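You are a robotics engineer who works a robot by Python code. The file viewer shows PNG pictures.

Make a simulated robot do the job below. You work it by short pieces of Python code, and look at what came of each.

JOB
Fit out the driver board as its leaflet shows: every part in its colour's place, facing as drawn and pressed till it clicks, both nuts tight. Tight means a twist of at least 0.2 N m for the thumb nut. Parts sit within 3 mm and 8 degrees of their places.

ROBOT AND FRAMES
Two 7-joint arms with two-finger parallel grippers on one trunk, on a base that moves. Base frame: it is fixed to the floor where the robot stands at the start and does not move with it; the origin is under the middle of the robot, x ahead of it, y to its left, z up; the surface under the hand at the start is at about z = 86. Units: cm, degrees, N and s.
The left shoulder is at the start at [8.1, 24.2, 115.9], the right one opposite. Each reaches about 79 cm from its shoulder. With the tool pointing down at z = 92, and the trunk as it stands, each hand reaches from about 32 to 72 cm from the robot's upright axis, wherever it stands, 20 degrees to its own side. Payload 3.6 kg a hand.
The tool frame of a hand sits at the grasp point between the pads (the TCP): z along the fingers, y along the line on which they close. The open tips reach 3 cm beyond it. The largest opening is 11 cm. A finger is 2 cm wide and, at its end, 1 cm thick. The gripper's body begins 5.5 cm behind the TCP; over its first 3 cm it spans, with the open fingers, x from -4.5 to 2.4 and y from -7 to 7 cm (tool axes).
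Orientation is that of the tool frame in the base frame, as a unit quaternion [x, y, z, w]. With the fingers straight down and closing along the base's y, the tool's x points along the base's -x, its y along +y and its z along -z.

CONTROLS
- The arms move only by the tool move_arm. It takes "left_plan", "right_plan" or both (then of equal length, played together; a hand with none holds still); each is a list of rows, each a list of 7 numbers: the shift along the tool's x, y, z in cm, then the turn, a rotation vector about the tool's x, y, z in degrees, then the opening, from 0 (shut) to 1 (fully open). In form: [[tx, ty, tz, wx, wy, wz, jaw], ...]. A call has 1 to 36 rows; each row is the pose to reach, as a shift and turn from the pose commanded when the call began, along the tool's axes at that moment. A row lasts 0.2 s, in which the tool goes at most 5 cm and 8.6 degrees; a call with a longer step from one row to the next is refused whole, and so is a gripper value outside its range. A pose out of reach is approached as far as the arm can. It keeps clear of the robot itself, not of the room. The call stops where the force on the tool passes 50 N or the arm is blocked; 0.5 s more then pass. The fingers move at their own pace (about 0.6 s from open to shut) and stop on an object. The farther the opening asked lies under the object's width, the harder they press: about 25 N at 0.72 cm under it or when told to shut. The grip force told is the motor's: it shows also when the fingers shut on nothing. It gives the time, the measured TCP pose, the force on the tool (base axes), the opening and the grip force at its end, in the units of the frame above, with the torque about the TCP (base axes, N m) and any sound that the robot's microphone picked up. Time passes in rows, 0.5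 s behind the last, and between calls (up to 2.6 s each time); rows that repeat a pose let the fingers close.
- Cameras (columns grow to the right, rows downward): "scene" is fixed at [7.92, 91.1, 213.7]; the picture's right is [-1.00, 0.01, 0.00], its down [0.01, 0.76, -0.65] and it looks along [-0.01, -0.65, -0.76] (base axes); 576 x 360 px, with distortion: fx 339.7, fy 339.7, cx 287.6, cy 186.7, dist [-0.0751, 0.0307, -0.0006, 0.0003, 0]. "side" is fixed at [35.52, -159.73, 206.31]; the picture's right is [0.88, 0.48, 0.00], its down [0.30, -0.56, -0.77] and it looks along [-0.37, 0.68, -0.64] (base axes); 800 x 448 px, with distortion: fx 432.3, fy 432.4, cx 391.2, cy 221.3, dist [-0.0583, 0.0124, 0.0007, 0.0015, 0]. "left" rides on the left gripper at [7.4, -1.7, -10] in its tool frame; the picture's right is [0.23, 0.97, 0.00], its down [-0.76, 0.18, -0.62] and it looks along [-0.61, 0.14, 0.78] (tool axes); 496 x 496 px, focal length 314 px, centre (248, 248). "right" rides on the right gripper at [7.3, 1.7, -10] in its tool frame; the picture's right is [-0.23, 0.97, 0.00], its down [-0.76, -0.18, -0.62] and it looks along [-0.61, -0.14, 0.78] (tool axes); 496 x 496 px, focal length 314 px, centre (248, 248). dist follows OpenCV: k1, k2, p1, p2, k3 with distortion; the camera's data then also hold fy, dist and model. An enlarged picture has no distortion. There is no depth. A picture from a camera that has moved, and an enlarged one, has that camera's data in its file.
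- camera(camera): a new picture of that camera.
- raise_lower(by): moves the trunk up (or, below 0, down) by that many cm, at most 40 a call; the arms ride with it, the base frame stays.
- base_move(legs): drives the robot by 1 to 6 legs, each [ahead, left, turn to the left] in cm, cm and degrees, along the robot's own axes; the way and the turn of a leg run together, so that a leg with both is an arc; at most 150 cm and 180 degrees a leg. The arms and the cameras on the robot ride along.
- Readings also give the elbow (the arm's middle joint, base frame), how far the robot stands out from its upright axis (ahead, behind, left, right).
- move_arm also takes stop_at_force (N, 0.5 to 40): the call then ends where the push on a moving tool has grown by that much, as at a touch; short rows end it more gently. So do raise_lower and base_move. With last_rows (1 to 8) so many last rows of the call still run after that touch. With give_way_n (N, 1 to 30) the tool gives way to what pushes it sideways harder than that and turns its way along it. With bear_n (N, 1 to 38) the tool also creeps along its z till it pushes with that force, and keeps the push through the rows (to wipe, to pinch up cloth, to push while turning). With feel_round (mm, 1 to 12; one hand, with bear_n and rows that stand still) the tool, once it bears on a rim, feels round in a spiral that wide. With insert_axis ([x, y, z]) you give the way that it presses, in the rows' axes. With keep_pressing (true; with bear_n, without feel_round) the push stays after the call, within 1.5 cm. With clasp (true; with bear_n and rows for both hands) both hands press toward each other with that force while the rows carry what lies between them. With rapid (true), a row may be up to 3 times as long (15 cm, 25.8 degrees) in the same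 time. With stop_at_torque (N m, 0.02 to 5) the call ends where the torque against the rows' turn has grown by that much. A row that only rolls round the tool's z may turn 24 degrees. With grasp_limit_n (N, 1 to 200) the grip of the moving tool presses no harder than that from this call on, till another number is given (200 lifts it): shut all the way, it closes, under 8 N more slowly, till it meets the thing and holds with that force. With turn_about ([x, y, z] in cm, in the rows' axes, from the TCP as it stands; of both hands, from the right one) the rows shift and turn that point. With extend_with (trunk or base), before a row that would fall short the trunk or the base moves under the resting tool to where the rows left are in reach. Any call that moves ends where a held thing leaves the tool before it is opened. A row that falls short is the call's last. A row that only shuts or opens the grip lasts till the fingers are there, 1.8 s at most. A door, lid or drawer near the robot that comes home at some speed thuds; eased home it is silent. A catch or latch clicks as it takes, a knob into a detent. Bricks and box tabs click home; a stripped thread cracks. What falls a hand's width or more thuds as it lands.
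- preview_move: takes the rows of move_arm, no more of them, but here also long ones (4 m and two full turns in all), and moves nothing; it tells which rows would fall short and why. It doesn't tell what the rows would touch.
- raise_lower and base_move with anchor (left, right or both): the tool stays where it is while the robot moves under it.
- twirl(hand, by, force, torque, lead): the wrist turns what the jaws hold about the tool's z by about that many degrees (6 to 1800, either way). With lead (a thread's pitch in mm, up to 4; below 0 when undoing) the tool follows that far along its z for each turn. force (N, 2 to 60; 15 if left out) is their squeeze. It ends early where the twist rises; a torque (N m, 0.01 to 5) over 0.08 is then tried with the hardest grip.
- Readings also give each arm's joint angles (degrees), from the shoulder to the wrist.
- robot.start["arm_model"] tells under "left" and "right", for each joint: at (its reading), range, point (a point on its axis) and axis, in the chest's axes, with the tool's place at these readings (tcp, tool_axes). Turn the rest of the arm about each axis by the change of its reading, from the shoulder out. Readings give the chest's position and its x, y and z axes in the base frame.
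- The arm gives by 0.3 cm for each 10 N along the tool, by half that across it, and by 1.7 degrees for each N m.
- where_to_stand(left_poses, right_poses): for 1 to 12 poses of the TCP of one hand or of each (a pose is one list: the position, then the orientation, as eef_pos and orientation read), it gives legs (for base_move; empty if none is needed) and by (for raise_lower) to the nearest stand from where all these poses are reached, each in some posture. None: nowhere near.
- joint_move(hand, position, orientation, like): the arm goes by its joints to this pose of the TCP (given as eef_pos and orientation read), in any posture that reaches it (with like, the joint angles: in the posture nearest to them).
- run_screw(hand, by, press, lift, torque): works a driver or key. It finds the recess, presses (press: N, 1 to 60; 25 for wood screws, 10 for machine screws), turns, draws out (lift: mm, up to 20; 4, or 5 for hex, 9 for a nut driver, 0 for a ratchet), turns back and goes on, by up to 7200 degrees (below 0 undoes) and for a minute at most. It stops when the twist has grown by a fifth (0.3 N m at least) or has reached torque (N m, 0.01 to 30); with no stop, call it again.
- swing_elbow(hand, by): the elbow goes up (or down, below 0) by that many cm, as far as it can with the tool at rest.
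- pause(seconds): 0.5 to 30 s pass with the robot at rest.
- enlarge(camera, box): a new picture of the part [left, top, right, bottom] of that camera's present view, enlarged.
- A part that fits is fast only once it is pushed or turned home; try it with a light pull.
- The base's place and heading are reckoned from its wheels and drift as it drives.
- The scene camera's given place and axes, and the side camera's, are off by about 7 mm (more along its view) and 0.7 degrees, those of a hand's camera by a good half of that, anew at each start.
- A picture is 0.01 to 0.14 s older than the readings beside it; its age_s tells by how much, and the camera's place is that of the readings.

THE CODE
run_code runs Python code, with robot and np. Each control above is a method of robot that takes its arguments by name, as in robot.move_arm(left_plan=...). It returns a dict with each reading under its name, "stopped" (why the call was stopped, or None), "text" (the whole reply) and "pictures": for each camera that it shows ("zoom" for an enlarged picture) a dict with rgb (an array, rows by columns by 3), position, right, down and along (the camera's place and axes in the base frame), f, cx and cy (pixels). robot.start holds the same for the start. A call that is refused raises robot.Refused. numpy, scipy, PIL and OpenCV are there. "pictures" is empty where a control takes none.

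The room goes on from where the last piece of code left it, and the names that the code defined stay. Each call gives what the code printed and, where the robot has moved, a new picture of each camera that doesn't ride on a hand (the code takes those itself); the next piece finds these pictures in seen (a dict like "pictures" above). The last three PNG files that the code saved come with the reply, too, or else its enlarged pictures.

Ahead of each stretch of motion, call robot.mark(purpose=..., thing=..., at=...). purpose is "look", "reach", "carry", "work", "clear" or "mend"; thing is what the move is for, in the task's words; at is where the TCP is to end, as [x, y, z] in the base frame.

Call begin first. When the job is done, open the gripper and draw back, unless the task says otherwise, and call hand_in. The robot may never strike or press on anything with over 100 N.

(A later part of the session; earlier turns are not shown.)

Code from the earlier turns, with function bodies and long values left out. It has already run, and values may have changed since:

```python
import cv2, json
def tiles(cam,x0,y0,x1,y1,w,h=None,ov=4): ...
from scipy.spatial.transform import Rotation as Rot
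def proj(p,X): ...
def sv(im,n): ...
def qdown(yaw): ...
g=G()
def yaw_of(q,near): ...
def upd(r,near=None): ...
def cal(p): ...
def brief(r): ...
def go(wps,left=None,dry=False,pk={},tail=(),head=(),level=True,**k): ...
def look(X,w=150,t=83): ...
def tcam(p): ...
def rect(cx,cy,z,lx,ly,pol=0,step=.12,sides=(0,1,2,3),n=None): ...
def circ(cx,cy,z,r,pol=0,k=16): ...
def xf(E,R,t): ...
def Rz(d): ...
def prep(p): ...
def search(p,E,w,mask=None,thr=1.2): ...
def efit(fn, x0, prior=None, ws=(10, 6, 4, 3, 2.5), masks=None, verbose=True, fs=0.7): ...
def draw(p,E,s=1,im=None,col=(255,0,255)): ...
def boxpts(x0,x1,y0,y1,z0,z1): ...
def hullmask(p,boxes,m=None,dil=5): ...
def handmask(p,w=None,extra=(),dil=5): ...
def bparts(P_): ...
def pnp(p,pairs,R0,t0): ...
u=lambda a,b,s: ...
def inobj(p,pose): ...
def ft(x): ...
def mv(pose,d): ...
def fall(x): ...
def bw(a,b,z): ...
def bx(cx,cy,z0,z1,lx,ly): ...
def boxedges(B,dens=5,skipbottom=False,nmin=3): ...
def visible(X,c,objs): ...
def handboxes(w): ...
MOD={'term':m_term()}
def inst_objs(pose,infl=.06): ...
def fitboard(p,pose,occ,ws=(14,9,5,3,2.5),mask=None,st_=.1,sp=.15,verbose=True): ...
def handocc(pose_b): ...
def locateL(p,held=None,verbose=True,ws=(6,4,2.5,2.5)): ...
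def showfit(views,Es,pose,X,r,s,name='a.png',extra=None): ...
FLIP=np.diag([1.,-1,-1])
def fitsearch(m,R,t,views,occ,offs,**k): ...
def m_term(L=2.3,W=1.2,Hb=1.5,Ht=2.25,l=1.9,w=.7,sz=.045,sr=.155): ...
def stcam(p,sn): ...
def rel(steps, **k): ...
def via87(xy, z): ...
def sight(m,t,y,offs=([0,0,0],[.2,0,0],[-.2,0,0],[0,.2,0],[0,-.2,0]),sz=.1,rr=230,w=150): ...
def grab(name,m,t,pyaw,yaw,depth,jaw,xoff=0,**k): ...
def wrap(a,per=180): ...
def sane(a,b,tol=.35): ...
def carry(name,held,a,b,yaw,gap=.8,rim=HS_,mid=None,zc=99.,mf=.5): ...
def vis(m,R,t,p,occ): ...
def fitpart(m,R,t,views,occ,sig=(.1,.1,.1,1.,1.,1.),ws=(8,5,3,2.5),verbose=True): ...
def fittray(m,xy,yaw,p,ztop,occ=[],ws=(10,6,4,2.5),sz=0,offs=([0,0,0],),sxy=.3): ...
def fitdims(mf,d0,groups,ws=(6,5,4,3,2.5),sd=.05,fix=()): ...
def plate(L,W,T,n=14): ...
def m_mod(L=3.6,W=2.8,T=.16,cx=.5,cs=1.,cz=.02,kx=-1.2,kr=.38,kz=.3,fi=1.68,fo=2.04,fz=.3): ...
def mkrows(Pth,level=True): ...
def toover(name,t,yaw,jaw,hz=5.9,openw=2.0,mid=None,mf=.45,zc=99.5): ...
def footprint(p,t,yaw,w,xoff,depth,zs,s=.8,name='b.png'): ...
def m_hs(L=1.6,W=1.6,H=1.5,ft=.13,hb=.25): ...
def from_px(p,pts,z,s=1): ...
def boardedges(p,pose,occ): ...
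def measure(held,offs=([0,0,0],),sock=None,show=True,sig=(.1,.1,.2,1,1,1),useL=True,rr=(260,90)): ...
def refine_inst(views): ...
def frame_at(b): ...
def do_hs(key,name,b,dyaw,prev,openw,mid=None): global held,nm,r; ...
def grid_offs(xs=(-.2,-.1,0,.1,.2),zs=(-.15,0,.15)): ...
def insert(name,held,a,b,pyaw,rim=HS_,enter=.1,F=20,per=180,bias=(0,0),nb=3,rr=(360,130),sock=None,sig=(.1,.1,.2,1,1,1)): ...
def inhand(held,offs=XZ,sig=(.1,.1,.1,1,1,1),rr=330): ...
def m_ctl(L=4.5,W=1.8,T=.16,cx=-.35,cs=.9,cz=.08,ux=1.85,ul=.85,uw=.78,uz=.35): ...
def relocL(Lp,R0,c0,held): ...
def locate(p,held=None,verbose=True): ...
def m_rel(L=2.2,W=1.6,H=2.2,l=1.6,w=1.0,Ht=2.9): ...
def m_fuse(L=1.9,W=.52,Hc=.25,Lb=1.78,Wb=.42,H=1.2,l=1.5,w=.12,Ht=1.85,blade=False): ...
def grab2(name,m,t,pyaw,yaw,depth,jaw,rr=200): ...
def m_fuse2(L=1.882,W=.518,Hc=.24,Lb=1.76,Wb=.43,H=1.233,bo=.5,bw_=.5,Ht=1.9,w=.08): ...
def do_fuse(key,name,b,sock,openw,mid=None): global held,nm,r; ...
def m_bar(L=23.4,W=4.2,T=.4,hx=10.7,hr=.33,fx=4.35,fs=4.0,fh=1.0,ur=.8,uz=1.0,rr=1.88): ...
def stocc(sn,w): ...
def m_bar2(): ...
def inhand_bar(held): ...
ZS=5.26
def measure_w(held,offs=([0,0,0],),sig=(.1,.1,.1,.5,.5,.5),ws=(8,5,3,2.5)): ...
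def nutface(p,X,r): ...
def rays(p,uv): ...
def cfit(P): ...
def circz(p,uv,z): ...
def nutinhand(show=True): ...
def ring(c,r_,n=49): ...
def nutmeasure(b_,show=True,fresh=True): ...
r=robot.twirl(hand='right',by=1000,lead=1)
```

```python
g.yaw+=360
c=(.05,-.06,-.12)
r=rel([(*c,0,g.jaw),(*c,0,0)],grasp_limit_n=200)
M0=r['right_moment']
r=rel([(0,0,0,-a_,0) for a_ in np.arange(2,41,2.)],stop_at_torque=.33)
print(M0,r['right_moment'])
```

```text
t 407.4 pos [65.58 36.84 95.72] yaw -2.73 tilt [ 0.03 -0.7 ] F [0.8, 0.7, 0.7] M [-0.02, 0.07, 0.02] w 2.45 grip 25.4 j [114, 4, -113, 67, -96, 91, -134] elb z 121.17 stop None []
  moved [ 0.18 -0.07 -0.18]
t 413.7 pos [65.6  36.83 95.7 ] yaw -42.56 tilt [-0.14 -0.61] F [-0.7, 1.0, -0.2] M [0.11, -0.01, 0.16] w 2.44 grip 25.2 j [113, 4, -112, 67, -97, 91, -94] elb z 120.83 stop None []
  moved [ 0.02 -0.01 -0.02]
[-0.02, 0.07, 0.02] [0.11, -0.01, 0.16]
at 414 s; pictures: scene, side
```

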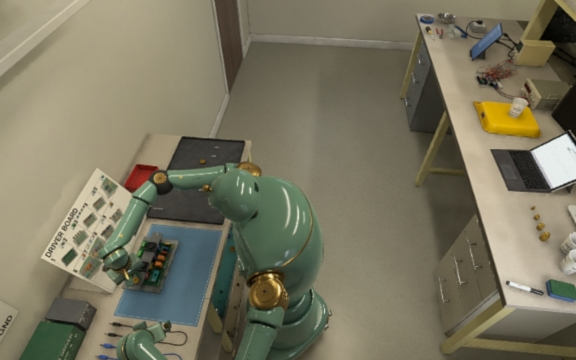

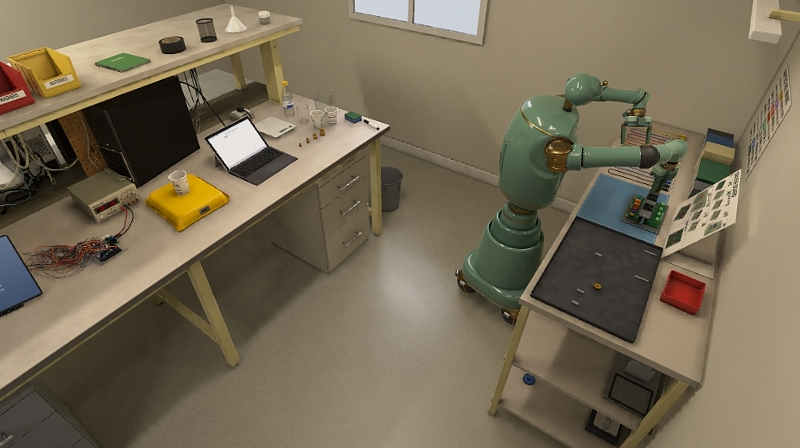

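```python
v0=g.views[0];t0=g.nt.copy()
inh=nutmeasure(10.71);v1=g.views[0];t1=g.nt.copy()
def polar(p,t,r0=1.1,r1=1.42,n=1440,m=40):
    th=np.arange(n)*2*np.pi/n;rr=np.linspace(r0,r1,m)
    X=np.stack([t[0]+rr[:,None]*np.cos(th),t[1]+rr[:,None]*np.sin(th),np.full((m,n),t[2])],-1).reshape(-1,3);uv=proj(p,X).reshape(m,n,2).astype(np.float32)
    return cv2.remap(p['rgb'],uv[...,0],uv[...,1],cv2.INTER_CUBIC)
P0=polar(v0,t0);P1=polar(v1,t1)
br=lambda a:(255*(a/255.)**.6).astype(np.uint8)
sv(br(np.vstack([cv2.resize(a,(1440,120)) for a in(P0,P1)])),'b.png')
for P_ in(P0,P1):
    s=P_[18:24].astype(float).mean(0);s=s[:,0]-s[:,2];s=s-cv2.GaussianBlur(s[None],(0,0),25)[0]
    F=np.fft.rfft(s);k=30+np.argmax(abs(F[30:60]));print(k,abs(F[k]).round(),'phase deg',(-np.degrees(np.angle(F[k]))/k)%(360/k))
rp=robot.pause(seconds=.5);print(rp['right_moment'])
```

```text
board inl 0.69 (397, 0.5014654570423918) rot [-0.095  0.054 -0.47 ]
 board fit (685, 0.549691398633377) shift [-0.004 -0.019  0.004] rot [0.038 0.031 0.014]
 part fit inliers 0.95 (64, 0.3748128189139396)
TCP [ 0.039 10.707  8.03 ] nut top [ 0.004 10.694  5.893] in hand [ 0.032 -0.015  2.137] tilt [-0.013 -0.521]
36 22077.0 phase deg 4.986477335654486
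36 16116.0 phase deg 4.402077579033766
[0.06, 0.03, 0.17]
at 414 s; pictures: scene, side, a.png, b.png
```

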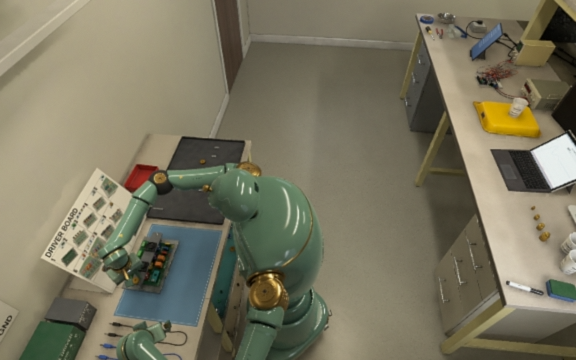

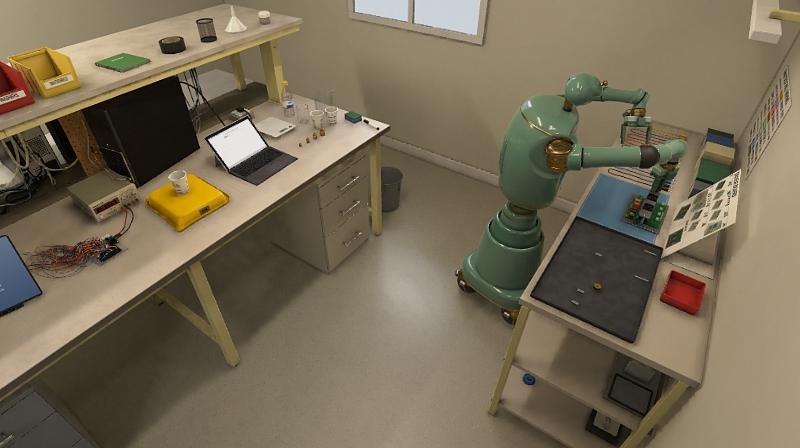

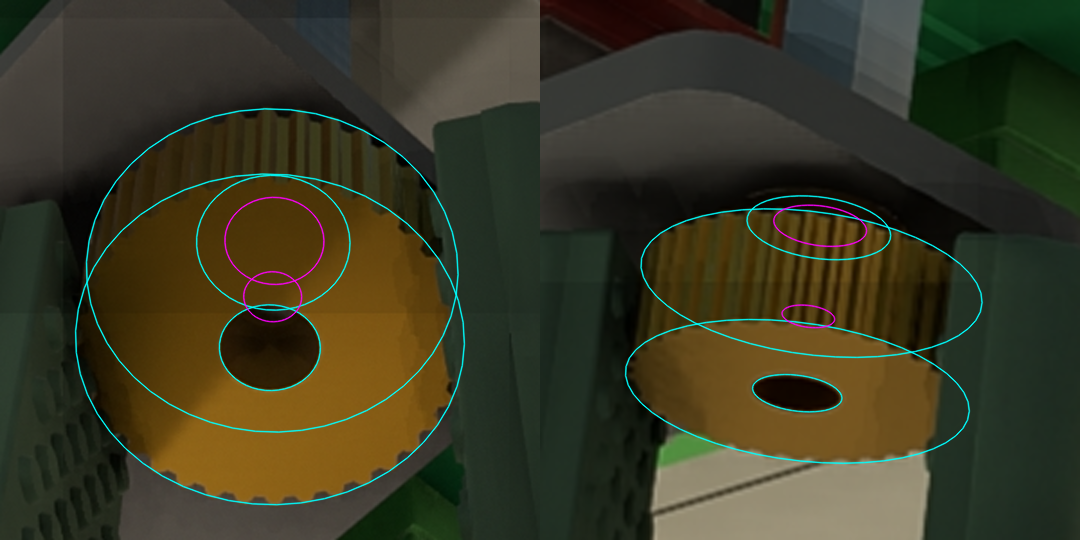

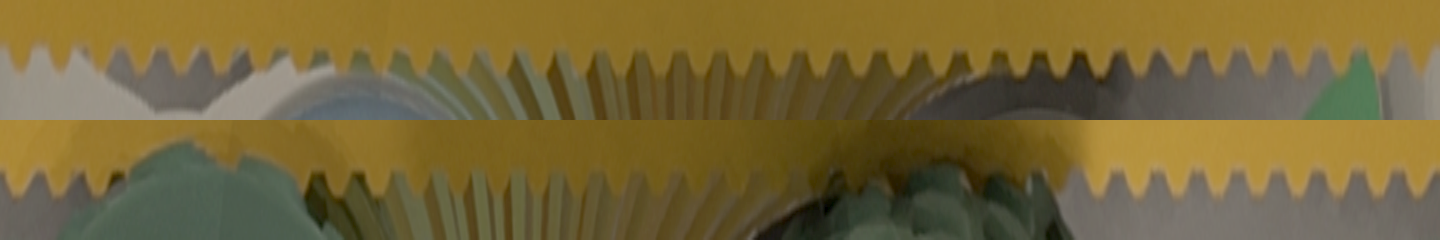

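```python
def phase(p,t):
    P_=polar(p,t);s=P_[18:24].astype(float).mean(0);s=s[:,0]-s[:,2];s=s-cv2.GaussianBlur(s[None],(0,0),25)[0]
    F=np.fft.rfft(s);return (-np.degrees(np.angle(F[36]))/36)%10
ph1=phase(v1,t1);y1=g.yaw
r=rel([(0,0,0,-a_,0) for a_ in np.arange(1.5,15.1,1.5)],stop_at_torque=.1)
print(r['right_moment'])
inh=nutmeasure(10.71,show=False);print('phase',ph1,phase(g.views[0],g.nt),'hand turned',g.yaw-y1)
```

```text
t 415.1 pos [65.6  36.84 95.76] yaw -44.81 tilt [-0.12 -0.52] F [1.3, -0.9, 0.6] M [0.01, -0.02, -0.14] w 2.4 grip 25.5 j [113, 4, -112, 67, -97, 91, -92] elb z 120.51 stop stopped in row 3 (right hand): the torque grew by the amount asked; the commanded pose is now the measured one ['stopped in row 3 (right hand): the torque grew by the amount asked; the commanded pose is now the measured one']
  moved [-0.    0.01  0.06]
[0.01, -0.02, -0.14]
 board inl 0.68 (361, 0.5283732586472351) rot [-0.035 -0.034  0.142]
 board fit (691, 0.5341741659656549) shift [-0.026  0.041  0.015] rot [-0.005 -0.025  0.018]
 part fit inliers 0.95 (64, 0.39018375791950455)
TCP [ 0.038 10.701  8.03 ] nut top [-0.002 10.697  5.896] in hand [ 0.038 -0.01   2.134] tilt [-0.084 -0.499]
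phase 4.402077579033766 4.189902773088828 hand turned -2.2504760569047377
at 415 s; pictures: scene, side, 2602_zoom.png, 2603_zoom.png, 2604_zoom.png
```

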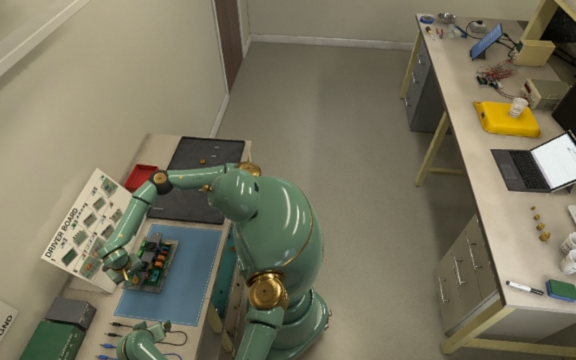

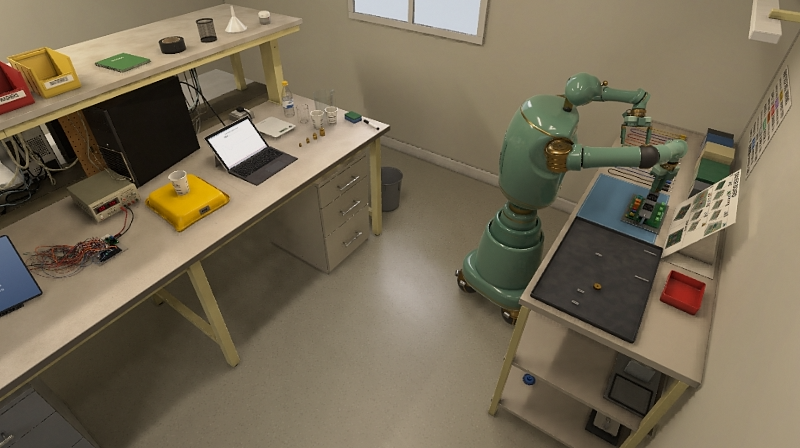

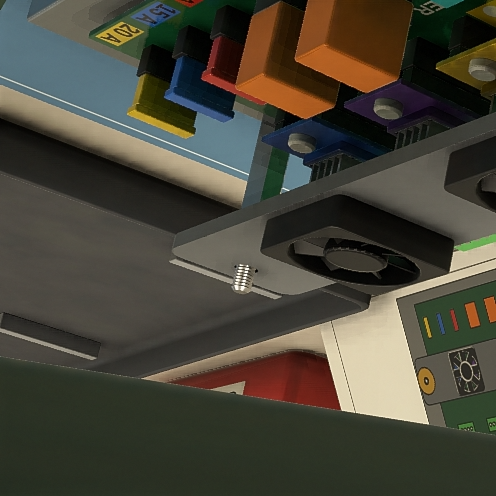

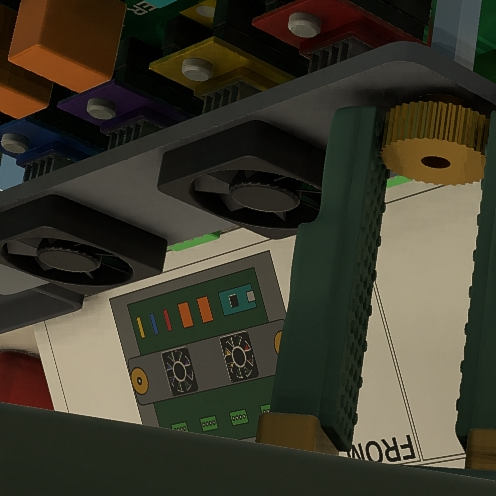

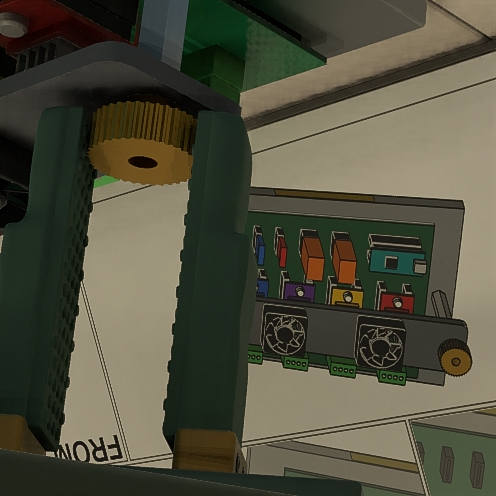

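```python
g.inst.append((MOD['nut'],np.eye(3),np.array([0,10.7,5.9])))
tN=np.array([51.52,-30.87,87.66])+np.array([-.135,-.162,.04]);print(tN)
r=toover(('thumb nut','second thumb nut'),tN,-88,4.2,hz=5.9,openw=4.0,mid=(58.5,3,101.),zc=101.)
V=look(tN,150);g.V=V
c,cs=nutface(g.V,tN,200)
for z in(87.6,87.7,87.8): print(z,[circz(c,a,z) for a in cs])
sv(V['rgb'],'a.png')
l=locateL(tiles('left',120,150,300,295,83));sv(l['rgb'],'b.png');g.l1=l
```

```text
[ 51.385 -31.032  87.7  ]
t 420.5 pos [ 51.34 -31.09  94.32] yaw -87.99 tilt [-0.3  -0.58] F [0.3, 0.2, -0.3] M [0.03, -0.01, 0.0] w 4.23 grip 0.0 j [125, 110, -109, 94, -138, 118, -135] elb z 111.24 stop None []
87.6 [(array([ 51.301, -30.981,   1.273]), array([1.24 , 1.307])), (array([ 51.307, -30.981,   0.339]), array([0.335, 0.344]))]
87.7 [(array([ 51.311, -30.935,   1.265]), array([1.232, 1.3  ])), (array([ 51.317, -30.935,   0.337]), array([0.333, 0.342]))]
87.8 [(array([ 51.322, -30.89 ,   1.258]), array([1.225, 1.292])), (array([ 51.327, -30.889,   0.335]), array([0.331, 0.34 ]))]
 board fit (742, 0.43244104842251946) shift [ 0.045 -0.017 -0.043] rot [-0.017 -0.026 -0.013]
at 420 s; pictures: scene, side, a.png, b.png
```

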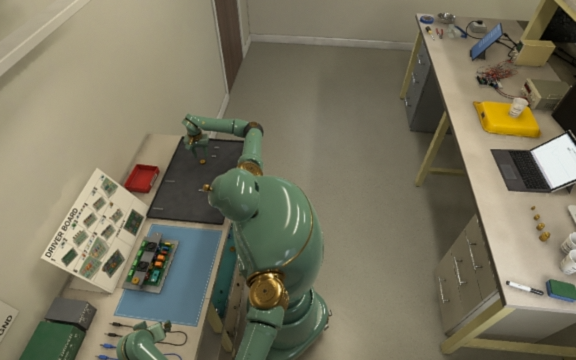

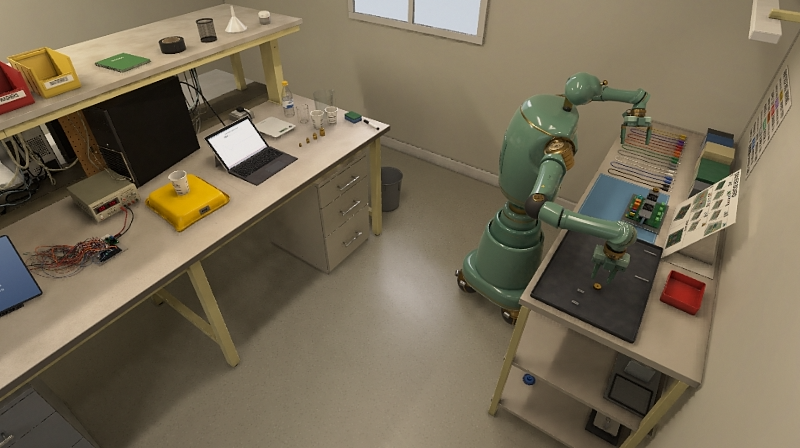

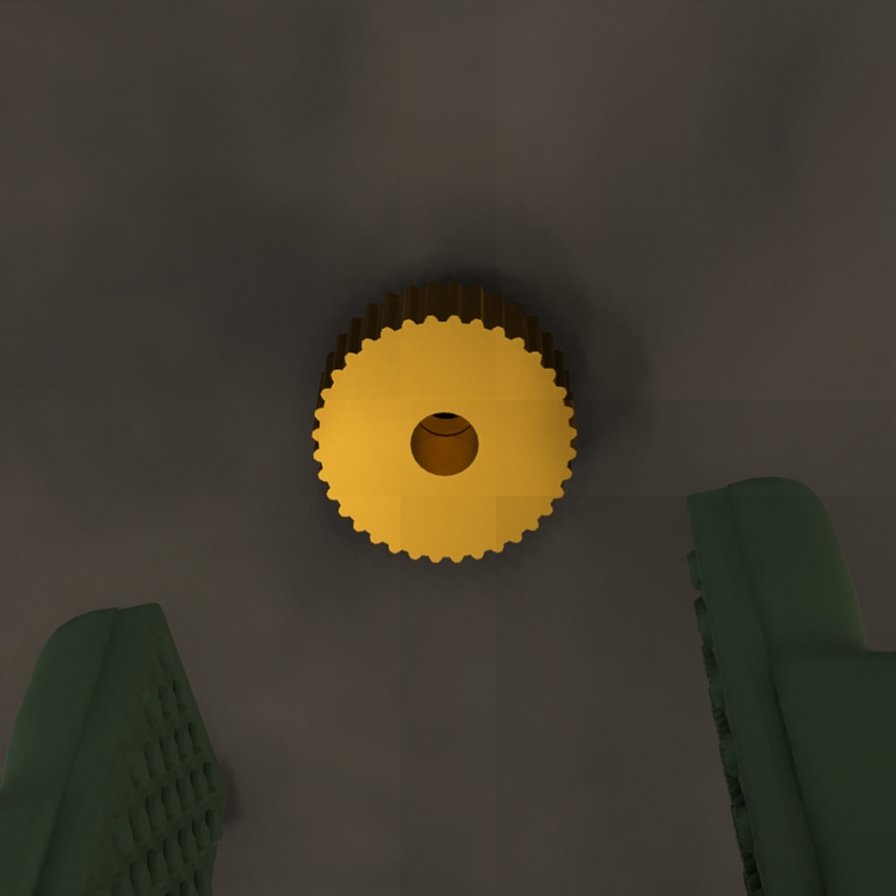

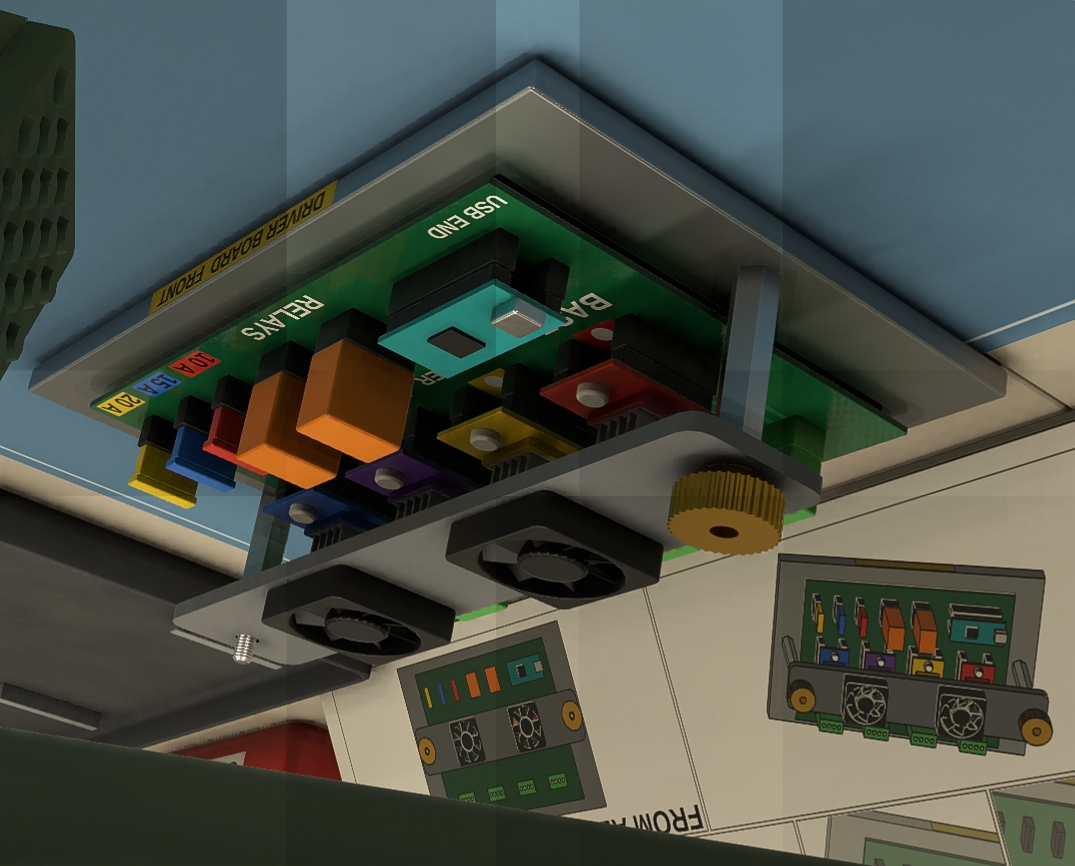

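```python
print(g.r['text'])
print([ (j['range']) for j in robot.start['arm_model']['right']['joints']] if 'joints' in robot.start['arm_model']['right'] else robot.start['arm_model']['right'])
tN=np.array([51.313,-30.935,87.70])
go([((tN[0],tN[1],91.2),-88,3.9/11),((tN[0],tN[1],89.7),-88,3.9/11)],pk=dict(vmax=1.6),dry=True)
```

```text
t: 420.5
left_eef_pos: [51.02, 59.33, 105.02]
left_orientation: [0.512, 0.82, -0.137, 0.217]
left_ft_force: [0.4, 0.4, 0.4]
left_moment: [-0.01, 0.01, 0.01]
left_width: 11.01
left_finger_force: 0.1
left_joint angles: [88.5, 65.2, -63.7, 113.5, 134.8, -95.7, 1.1]
left_elbow: [22.68, 81.45, 113.3]
right_eef_pos: [51.35, -31.13, 94.38]
right_orientation: [0.695, 0.719, -0.006, 0.002]
right_ft_force: [0.3, 0.2, -0.3]
right_moment: [0.03, -0.01, 0.0]
right_width: 4.23
right_finger_force: 0.0
right_joint angles: [125.4, 109.8, -108.8, 94.0, -138.3, 118.0, -134.7]
right_elbow: [22.75, -26.62, 111.24]
right joints allow a turn about the tool's z of: [320.0, -40.0]
trunk travel left (down, up): [-26.7, 49.6]
robot x, y, heading: [10.15, 26.38, 12.0]
stands out: [53.9, 30.8, 58.7, 70.4]
chest position: [16.38, 27.67, 115.58]
chest axes: [[0.9628, 0.2039, -0.1771], [-0.2072, 0.9783, 0.0001], [0.1733, 0.0366, 0.9842]]
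{'at': [132.67, 53.22, -80.39, 120.21, -107.43, 140.44, -159.14], 'range': [[-66.0, 170.0], [-23.0, 147.0], [-147.0, 147.0], [2.0, 144.0], [-164.0, 164.0], [-164.0, 164.0], [-172.0, 172.0]], 'point': [[1.93, -17.36, 0.02], [1.93, -24.17, 0.02], [6.05, -31.66, 3.82], [17.03, -47.43, 14.61], [20.5, -40.17, 19.96], [24.07, -22.29, 27.09], [25.01, -22.29, 21.68]], 'axis': [[0.0, -1.0, 0.0], [0.6782, 0.0, -0.7349], [0.44, -0.8009, 0.4061], [-0.7669, -0.0999, 0.634], [0.1823, 0.9132, 0.3645], [-0.2182, 0.8091, -0.5457], [0.1713, -0.0001, -0.9852]], 'slides': [False, False, False, False, False, False, False], 'tcp': [27.32, -22.29, 8.37], 'tool_axes': [[-0.9852, -0.0001, -0.1713], [-0.0001, 1.0, -0.0001], [0.1713, -0.0001, -0.9852]]}
5 rows; every row is in reach
at 420 s; pictures: scene, side
```

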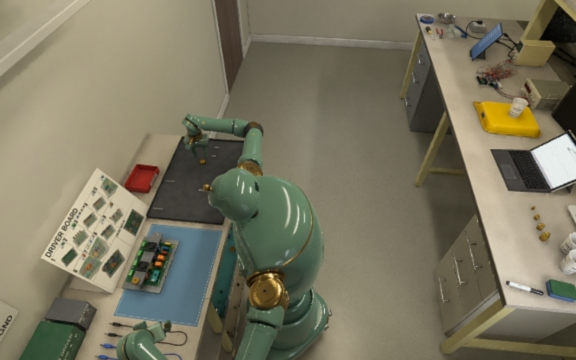

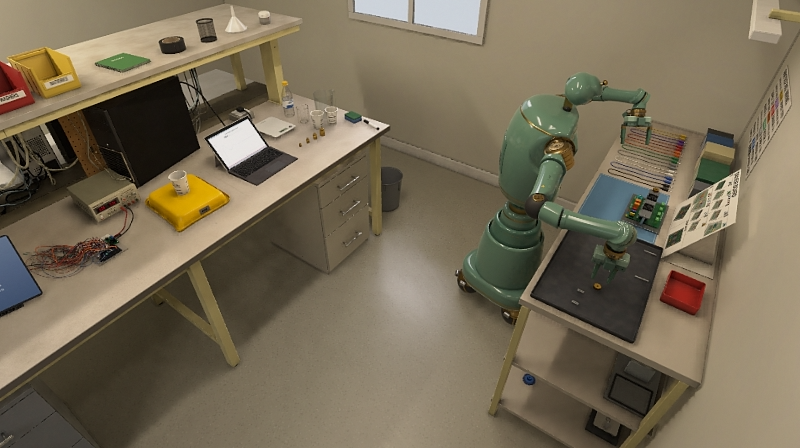

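```python
held=grab('second thumb nut',MOD['nut'],tN,0,-88,1.03,3.9)
nh=nutinhand()
```

```text
t 422.5 pos [ 51.38 -30.98  89.67] yaw -87.90 tilt [ 0.17 -0.06] F [0.6, 0.3, 0.6] M [0.02, -0.01, 0.01] w 2.44 grip 24.8 j [130, 111, -119, 93, -135, 108, -130] elb z 109.47 stop None []
Traceback (most recent call last):
  File "code122", line 2, in <module>
    nh=nutinhand()
  File "code108", line 12, in nutinhand
    for i in range(4): z=g.HC[2]+(z-g.HC[2])*1.266/outer(z)[2]
                                                   ~~~~~^^^
  File "code108", line 10, in outer
    d=rays(c,cs[0]);o=c['position'];P=(o+d*((z-o[2])/d[:,2])[:,None])[:,:2];h=hole(z)[:2];k=abs(P[:,1]-h[1])<.8;return cfit(P[k])[0]
                                                                              ~~~~^^^
  File "code108", line 8, in hole
    return circz(c,cs[1],z)[0]
                   ~~^^^
IndexError: list index out of range
at 423 s; pictures: scene, side, 2628_zoom.png, 2629_zoom.png, 2630_zoom.png
```

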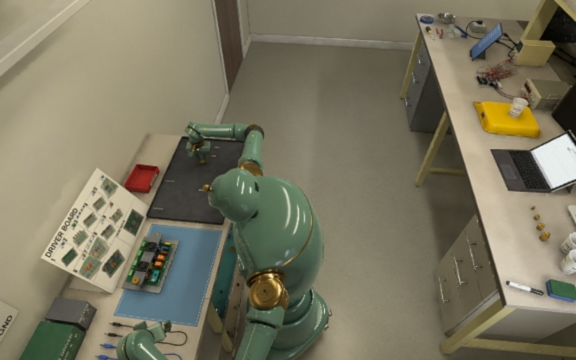

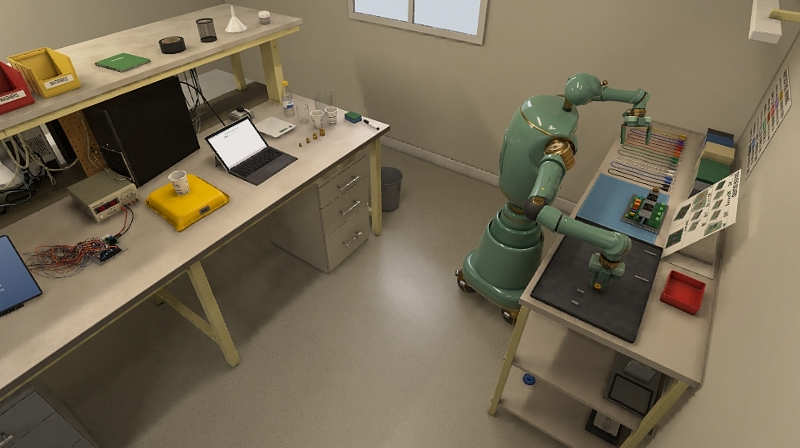

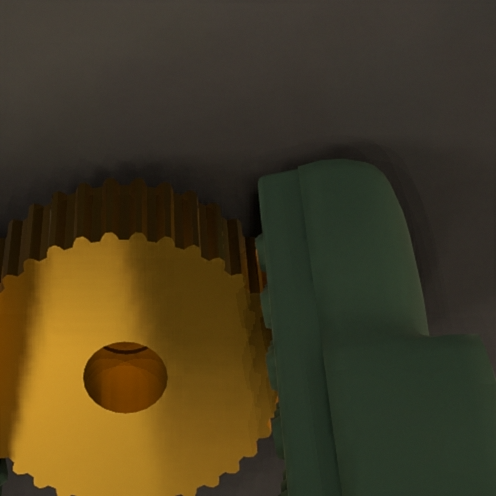

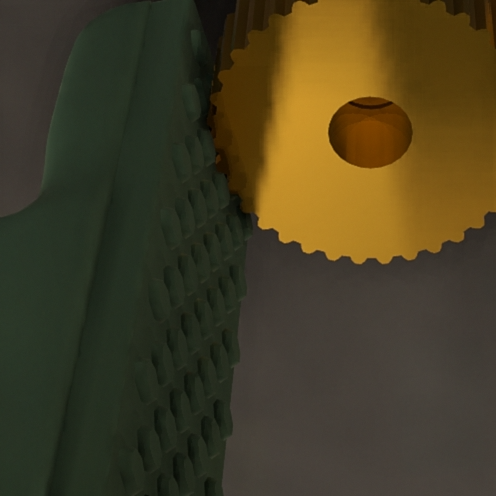

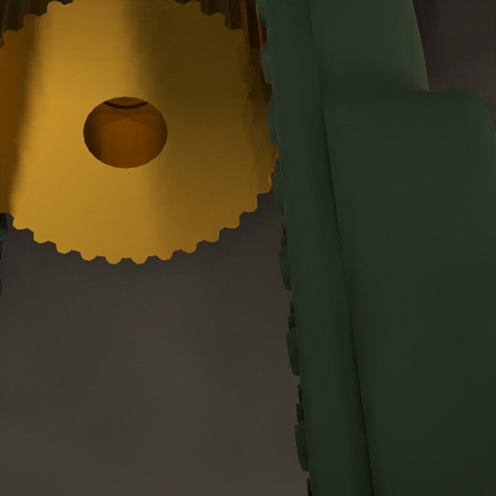

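```python
m=dict(MOD['nut']);m['E']=circ(0,0,0,.338,k=32);m['boxes']=[bx(0,0,-.9,-.05,1.76,1.76)]
pp=fitsearch(m,FLIP,np.array([0,0,1.97]),[g.Vn],[],np.array([[0,0,0],[.08,0,0],[-.08,0,0]],float),sig=(.3,.02,.05,0,0,0),ws=(12,8,4,2.5));print(pp[1])
held[1]=FLIP;held[2]=pp[1].copy()
Rv=Rot.from_quat(qdown(-50)).as_matrix();tgt=bw(0,-10.7,ZS+.65)-Rv@(held[2]+[0,0,1.4]);p=g.p.copy();print(tgt)
robot.mark(purpose='carry',thing='second thumb nut',at=list(map(float,tgt)))
r=go([((p[0],p[1],96.5),g.yaw,0),((58.,-5,100.5),-70,0),((tgt[0],tgt[1],100.5),-50,0),(tgt,-50,0)])
inh=nutmeasure(-10.7)
v,l=g.views
sv(cv2.resize(v['rgb'],None,fx=.5,fy=.5,interpolation=cv2.INTER_AREA),'b.png')
```

```text
part fit inliers 1.00 (32, 0.04902502652804867)
[-0.037 -0.014  2.026]
[62.575 15.581 97.046]
t 426.1 pos [62.57 15.63 97.  ] yaw -50.05 tilt [ 0.09 -0.1 ] F [-0.6, -0.5, -0.5] M [-0.01, 0.02, -0.01] w 2.44 grip 25.2 j [114, 45, -105, 106, -113, 98, -89] elb z 119.91 stop None []
 board inl 0.73 (330, 0.40901901895510473) rot [0.12  0.096 0.095]
 board fit (761, 0.46303462994231076) shift [-0.018 -0.008  0.021] rot [ 0.001 -0.031  0.014]
 part fit inliers 1.00 (64, 0.31946280181521913)
TCP [ -0.083 -10.669   9.414] nut top [ -0.079 -10.681   7.452] in hand [-0.001 -0.007  1.963] tilt [ 0.212 -0.194]
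at 426 s; pictures: scene, side, a.png, b.png
```

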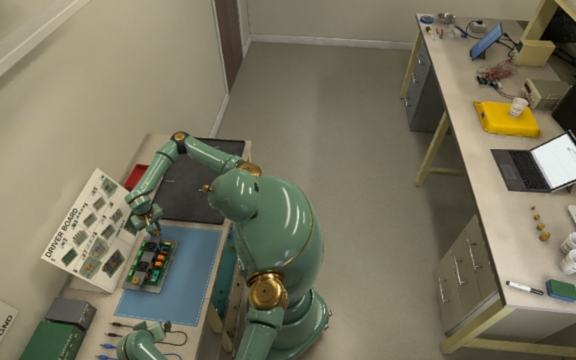

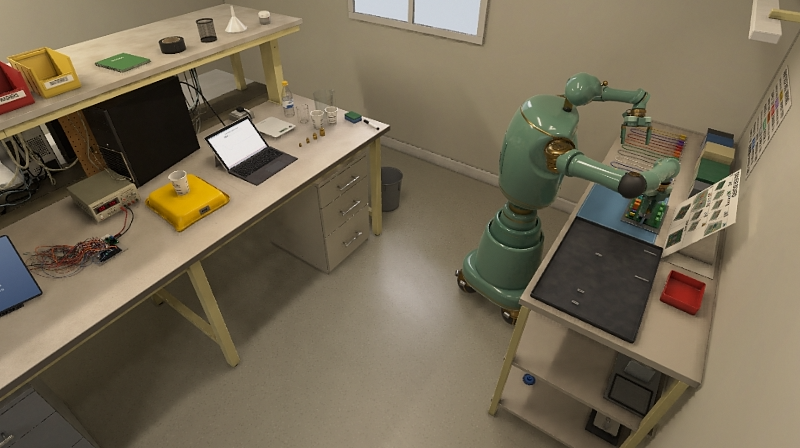

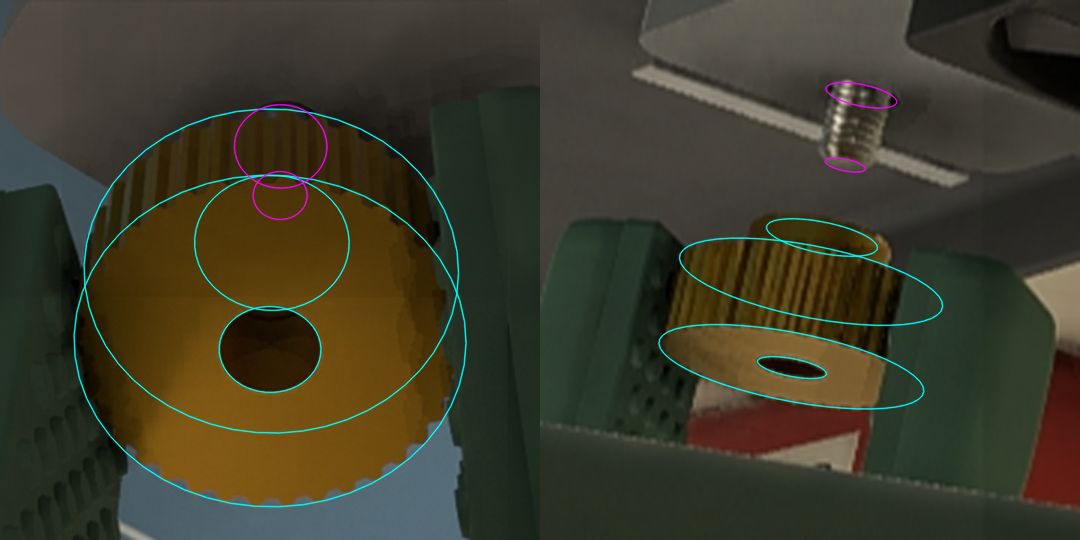

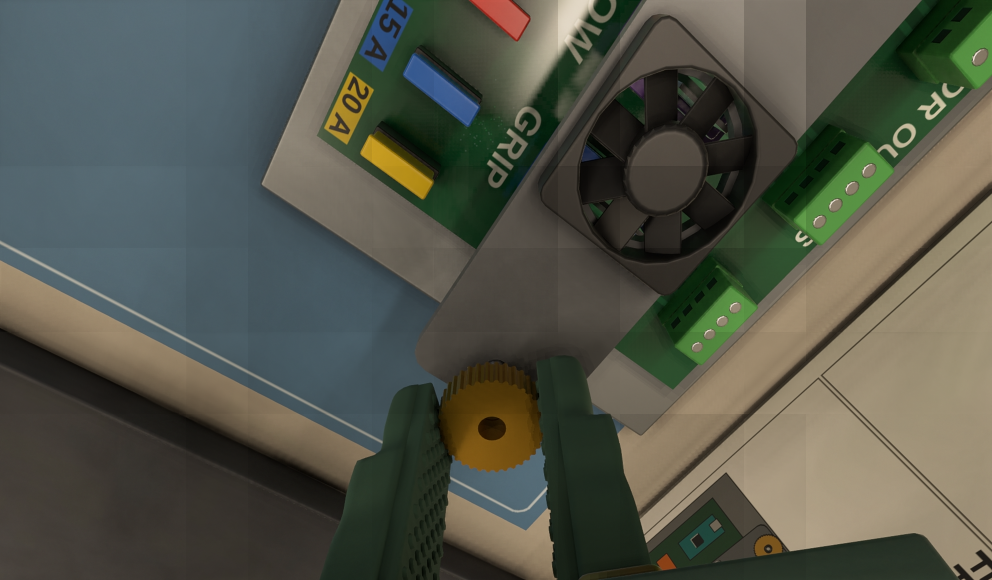

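```python
held[2]=inh
c=np.array([.025,-10.69])-g.nt[:2];print(c)
robot.mark(purpose='carry',thing='second thumb nut',at=list(map(float,g.p+g.B[0]@np.r_[c,-1.16])))
r=rel([(*c,-z,0,0) for z in(.15,.4,.62,.8,.95,1.08,1.18)],stop_at_force=3)
inh=nutmeasure(-10.7)
```

```text
[ 0.104 -0.009]
t 428.2 pos [62.68 15.56 95.96] yaw -50.00 tilt [ 0.01 -0.06] F [-2.7, -1.6, 1.0] M [-0.05, 0.03, 0.02] w 2.44 grip 25.2 j [112, 45, -106, 106, -113, 97, -88] elb z 119.53 stop stopped in row 7 (right hand): the force on the tool changed by as much as was asked; the commanded pose now lies on the row's line, as far along as the tool got ["stopped in row 7 (right hand): the force on the tool changed by as much as was asked; the commanded pose now lies on the row's line, as far along as the tool got"]
  moved [ 0.12 -0.05 -1.04]
 board inl 0.73 (306, 0.5030512569989718) rot [-0.098  0.093  0.056]
 board fit (764, 0.47717611227284884) shift [ 0.047  0.001 -0.016] rot [0.009 0.026 0.077]
 part fit inliers 1.00 (64, 0.39370628448859446)
TCP [  0.012 -10.725   8.231] nut top [  0.002 -10.719   6.28 ] in hand [ 0.013 -0.005  1.951] tilt [0.093 0.051]
at 428 s; pictures: scene, side, a.png
```

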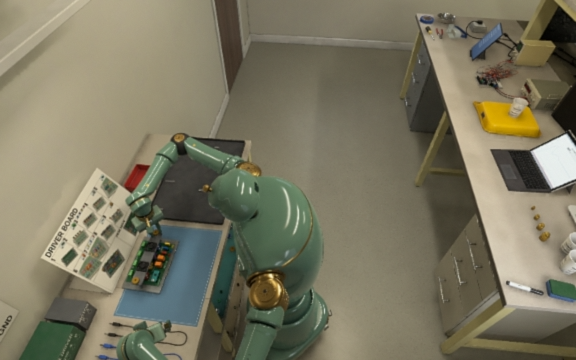

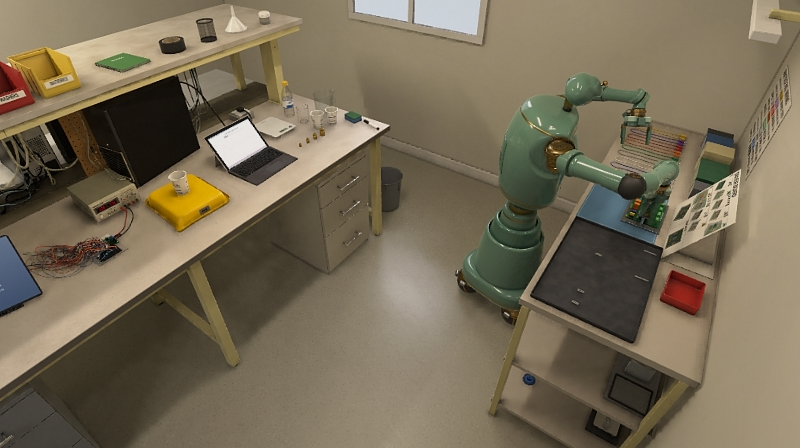

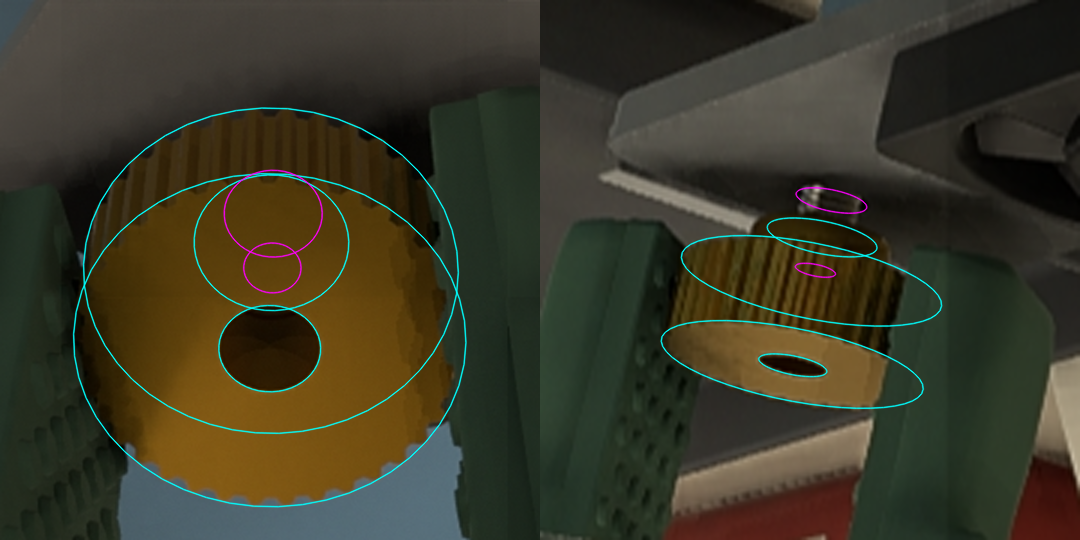

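```python
robot.mark(purpose='work',thing='second thumb nut',at=list(map(float,g.p+[0,0,-.39])))
r=robot.twirl(hand='right',by=1700,lead=1,torque=.28)
upd(r);g.jaw=r['right_width']/11;brief(r)
inh=nutmeasure(-10.7)
sv(g.views[1]['rgb'],'b.png')
```

```text
t 494.3 pos [62.63 15.51 95.79] yaw 38.34 tilt [-0.33 -0.56] F [-0.2, 0.4, 0.1] M [-0.03, 0.0, 0.01] w 3.87 grip 0.0 j [84, 44, -69, 106, -145, 129, 166] elb z 108.94 stop None ['fingers rolled: 1350.0', 'strokes: 8']
 board inl 0.72 (424, 0.55918519740427) rot [-0.033  0.146  0.15 ]
 board fit (755, 0.4563400222465457) shift [-0.024 -0.031  0.018] rot [ 0.01  -0.016  0.044]
 part fit inliers 0.84 (36, 0.4615455089525238)
TCP [ -0.031 -10.768   8.026] nut top [ -0.092 -10.758   6.066] in hand [0.019 0.061 1.96 ] tilt [-0.112 -0.546]
at 494 s; pictures: scene, side, a.png, b.png
```

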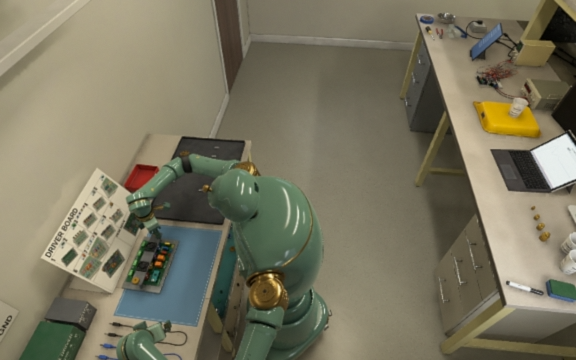

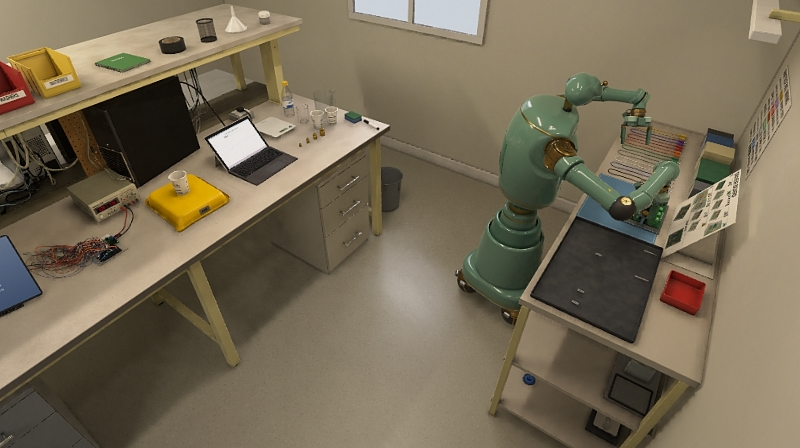

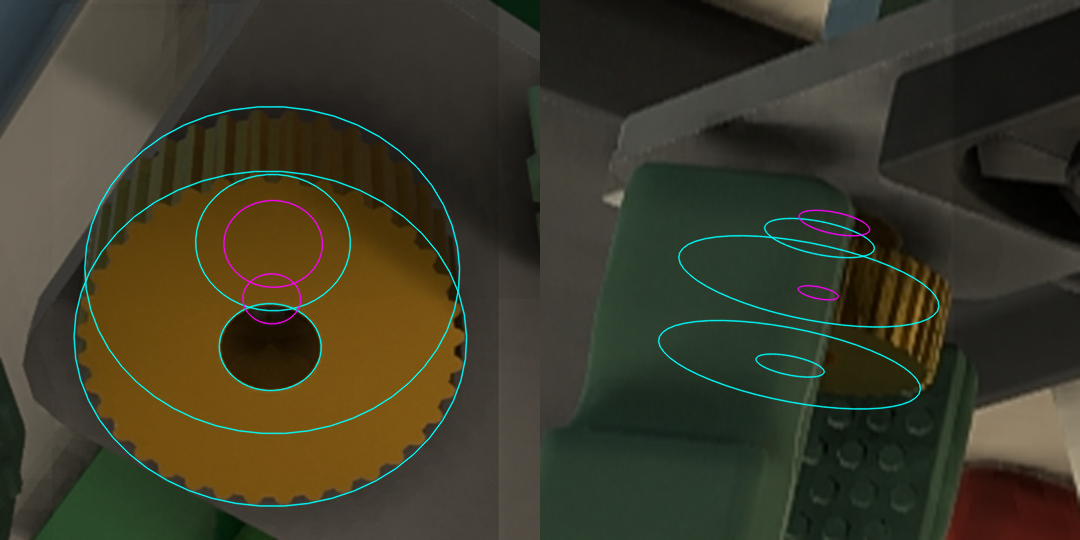

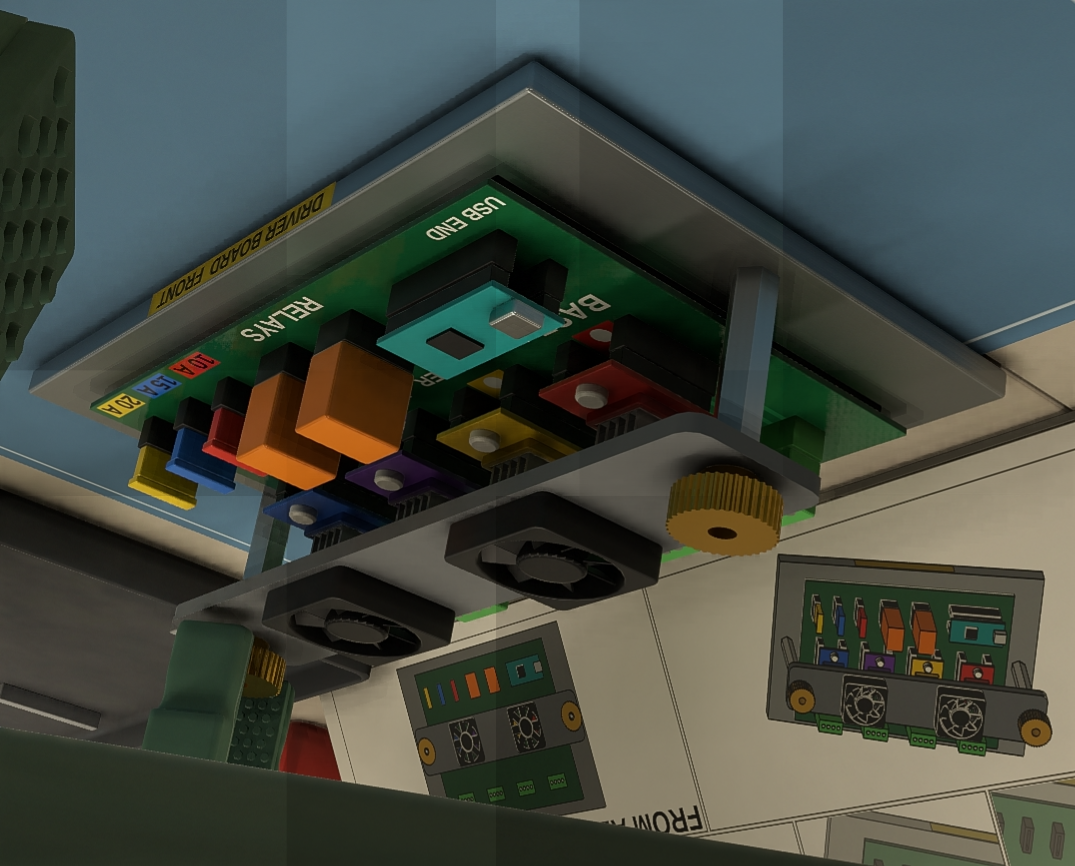

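```python
g.yaw-=360
c=np.array([.03,.05,-.08]);N=7;back=165.
r=rel([(*(c*(k+1)/N),back*(k+1)/N,g.jaw) for k in range(N)]+[(*c,back,g.jaw),(*c,back,0)],grasp_limit_n=200)
g.yaw=yaw_of(Rot.from_matrix(g.R).as_quat(),-157);held[2]=np.array([0,0,2.05])
inh=nutmeasure(-10.7);ph0=phase(g.views[0],g.nt);print('phase',ph0,g.yaw)
```

```text
t 496.7 pos [62.77 15.6  95.65] yaw -156.27 tilt [-0.26 -0.47] F [-0.3, 1.2, 0.1] M [0.01, 0.0, 0.01] w 2.47 grip 25.0 j [103, 46, -94, 106, -123, 107, 14] elb z 115.92 stop None []
  moved [ 0.13  0.11 -0.14]
 board inl 0.54 (299, 0.6855074400284193) rot [-0.198 -0.079  0.095]
 board fit (751, 0.4627359721848617) shift [ 0.013 -0.015 -0.013] rot [-0.003  0.009 -0.005]
 part fit inliers 0.50 (32, 0.0646936184677443)
TCP [  0.043 -10.704   7.958] nut top [ -0.199 -10.793   5.567] in hand [-0.236 -0.056  2.393] tilt [-0.296 -0.311]
phase 7.891567516989284 -156.26521572179033
at 497 s; pictures: scene, side, a.png
```

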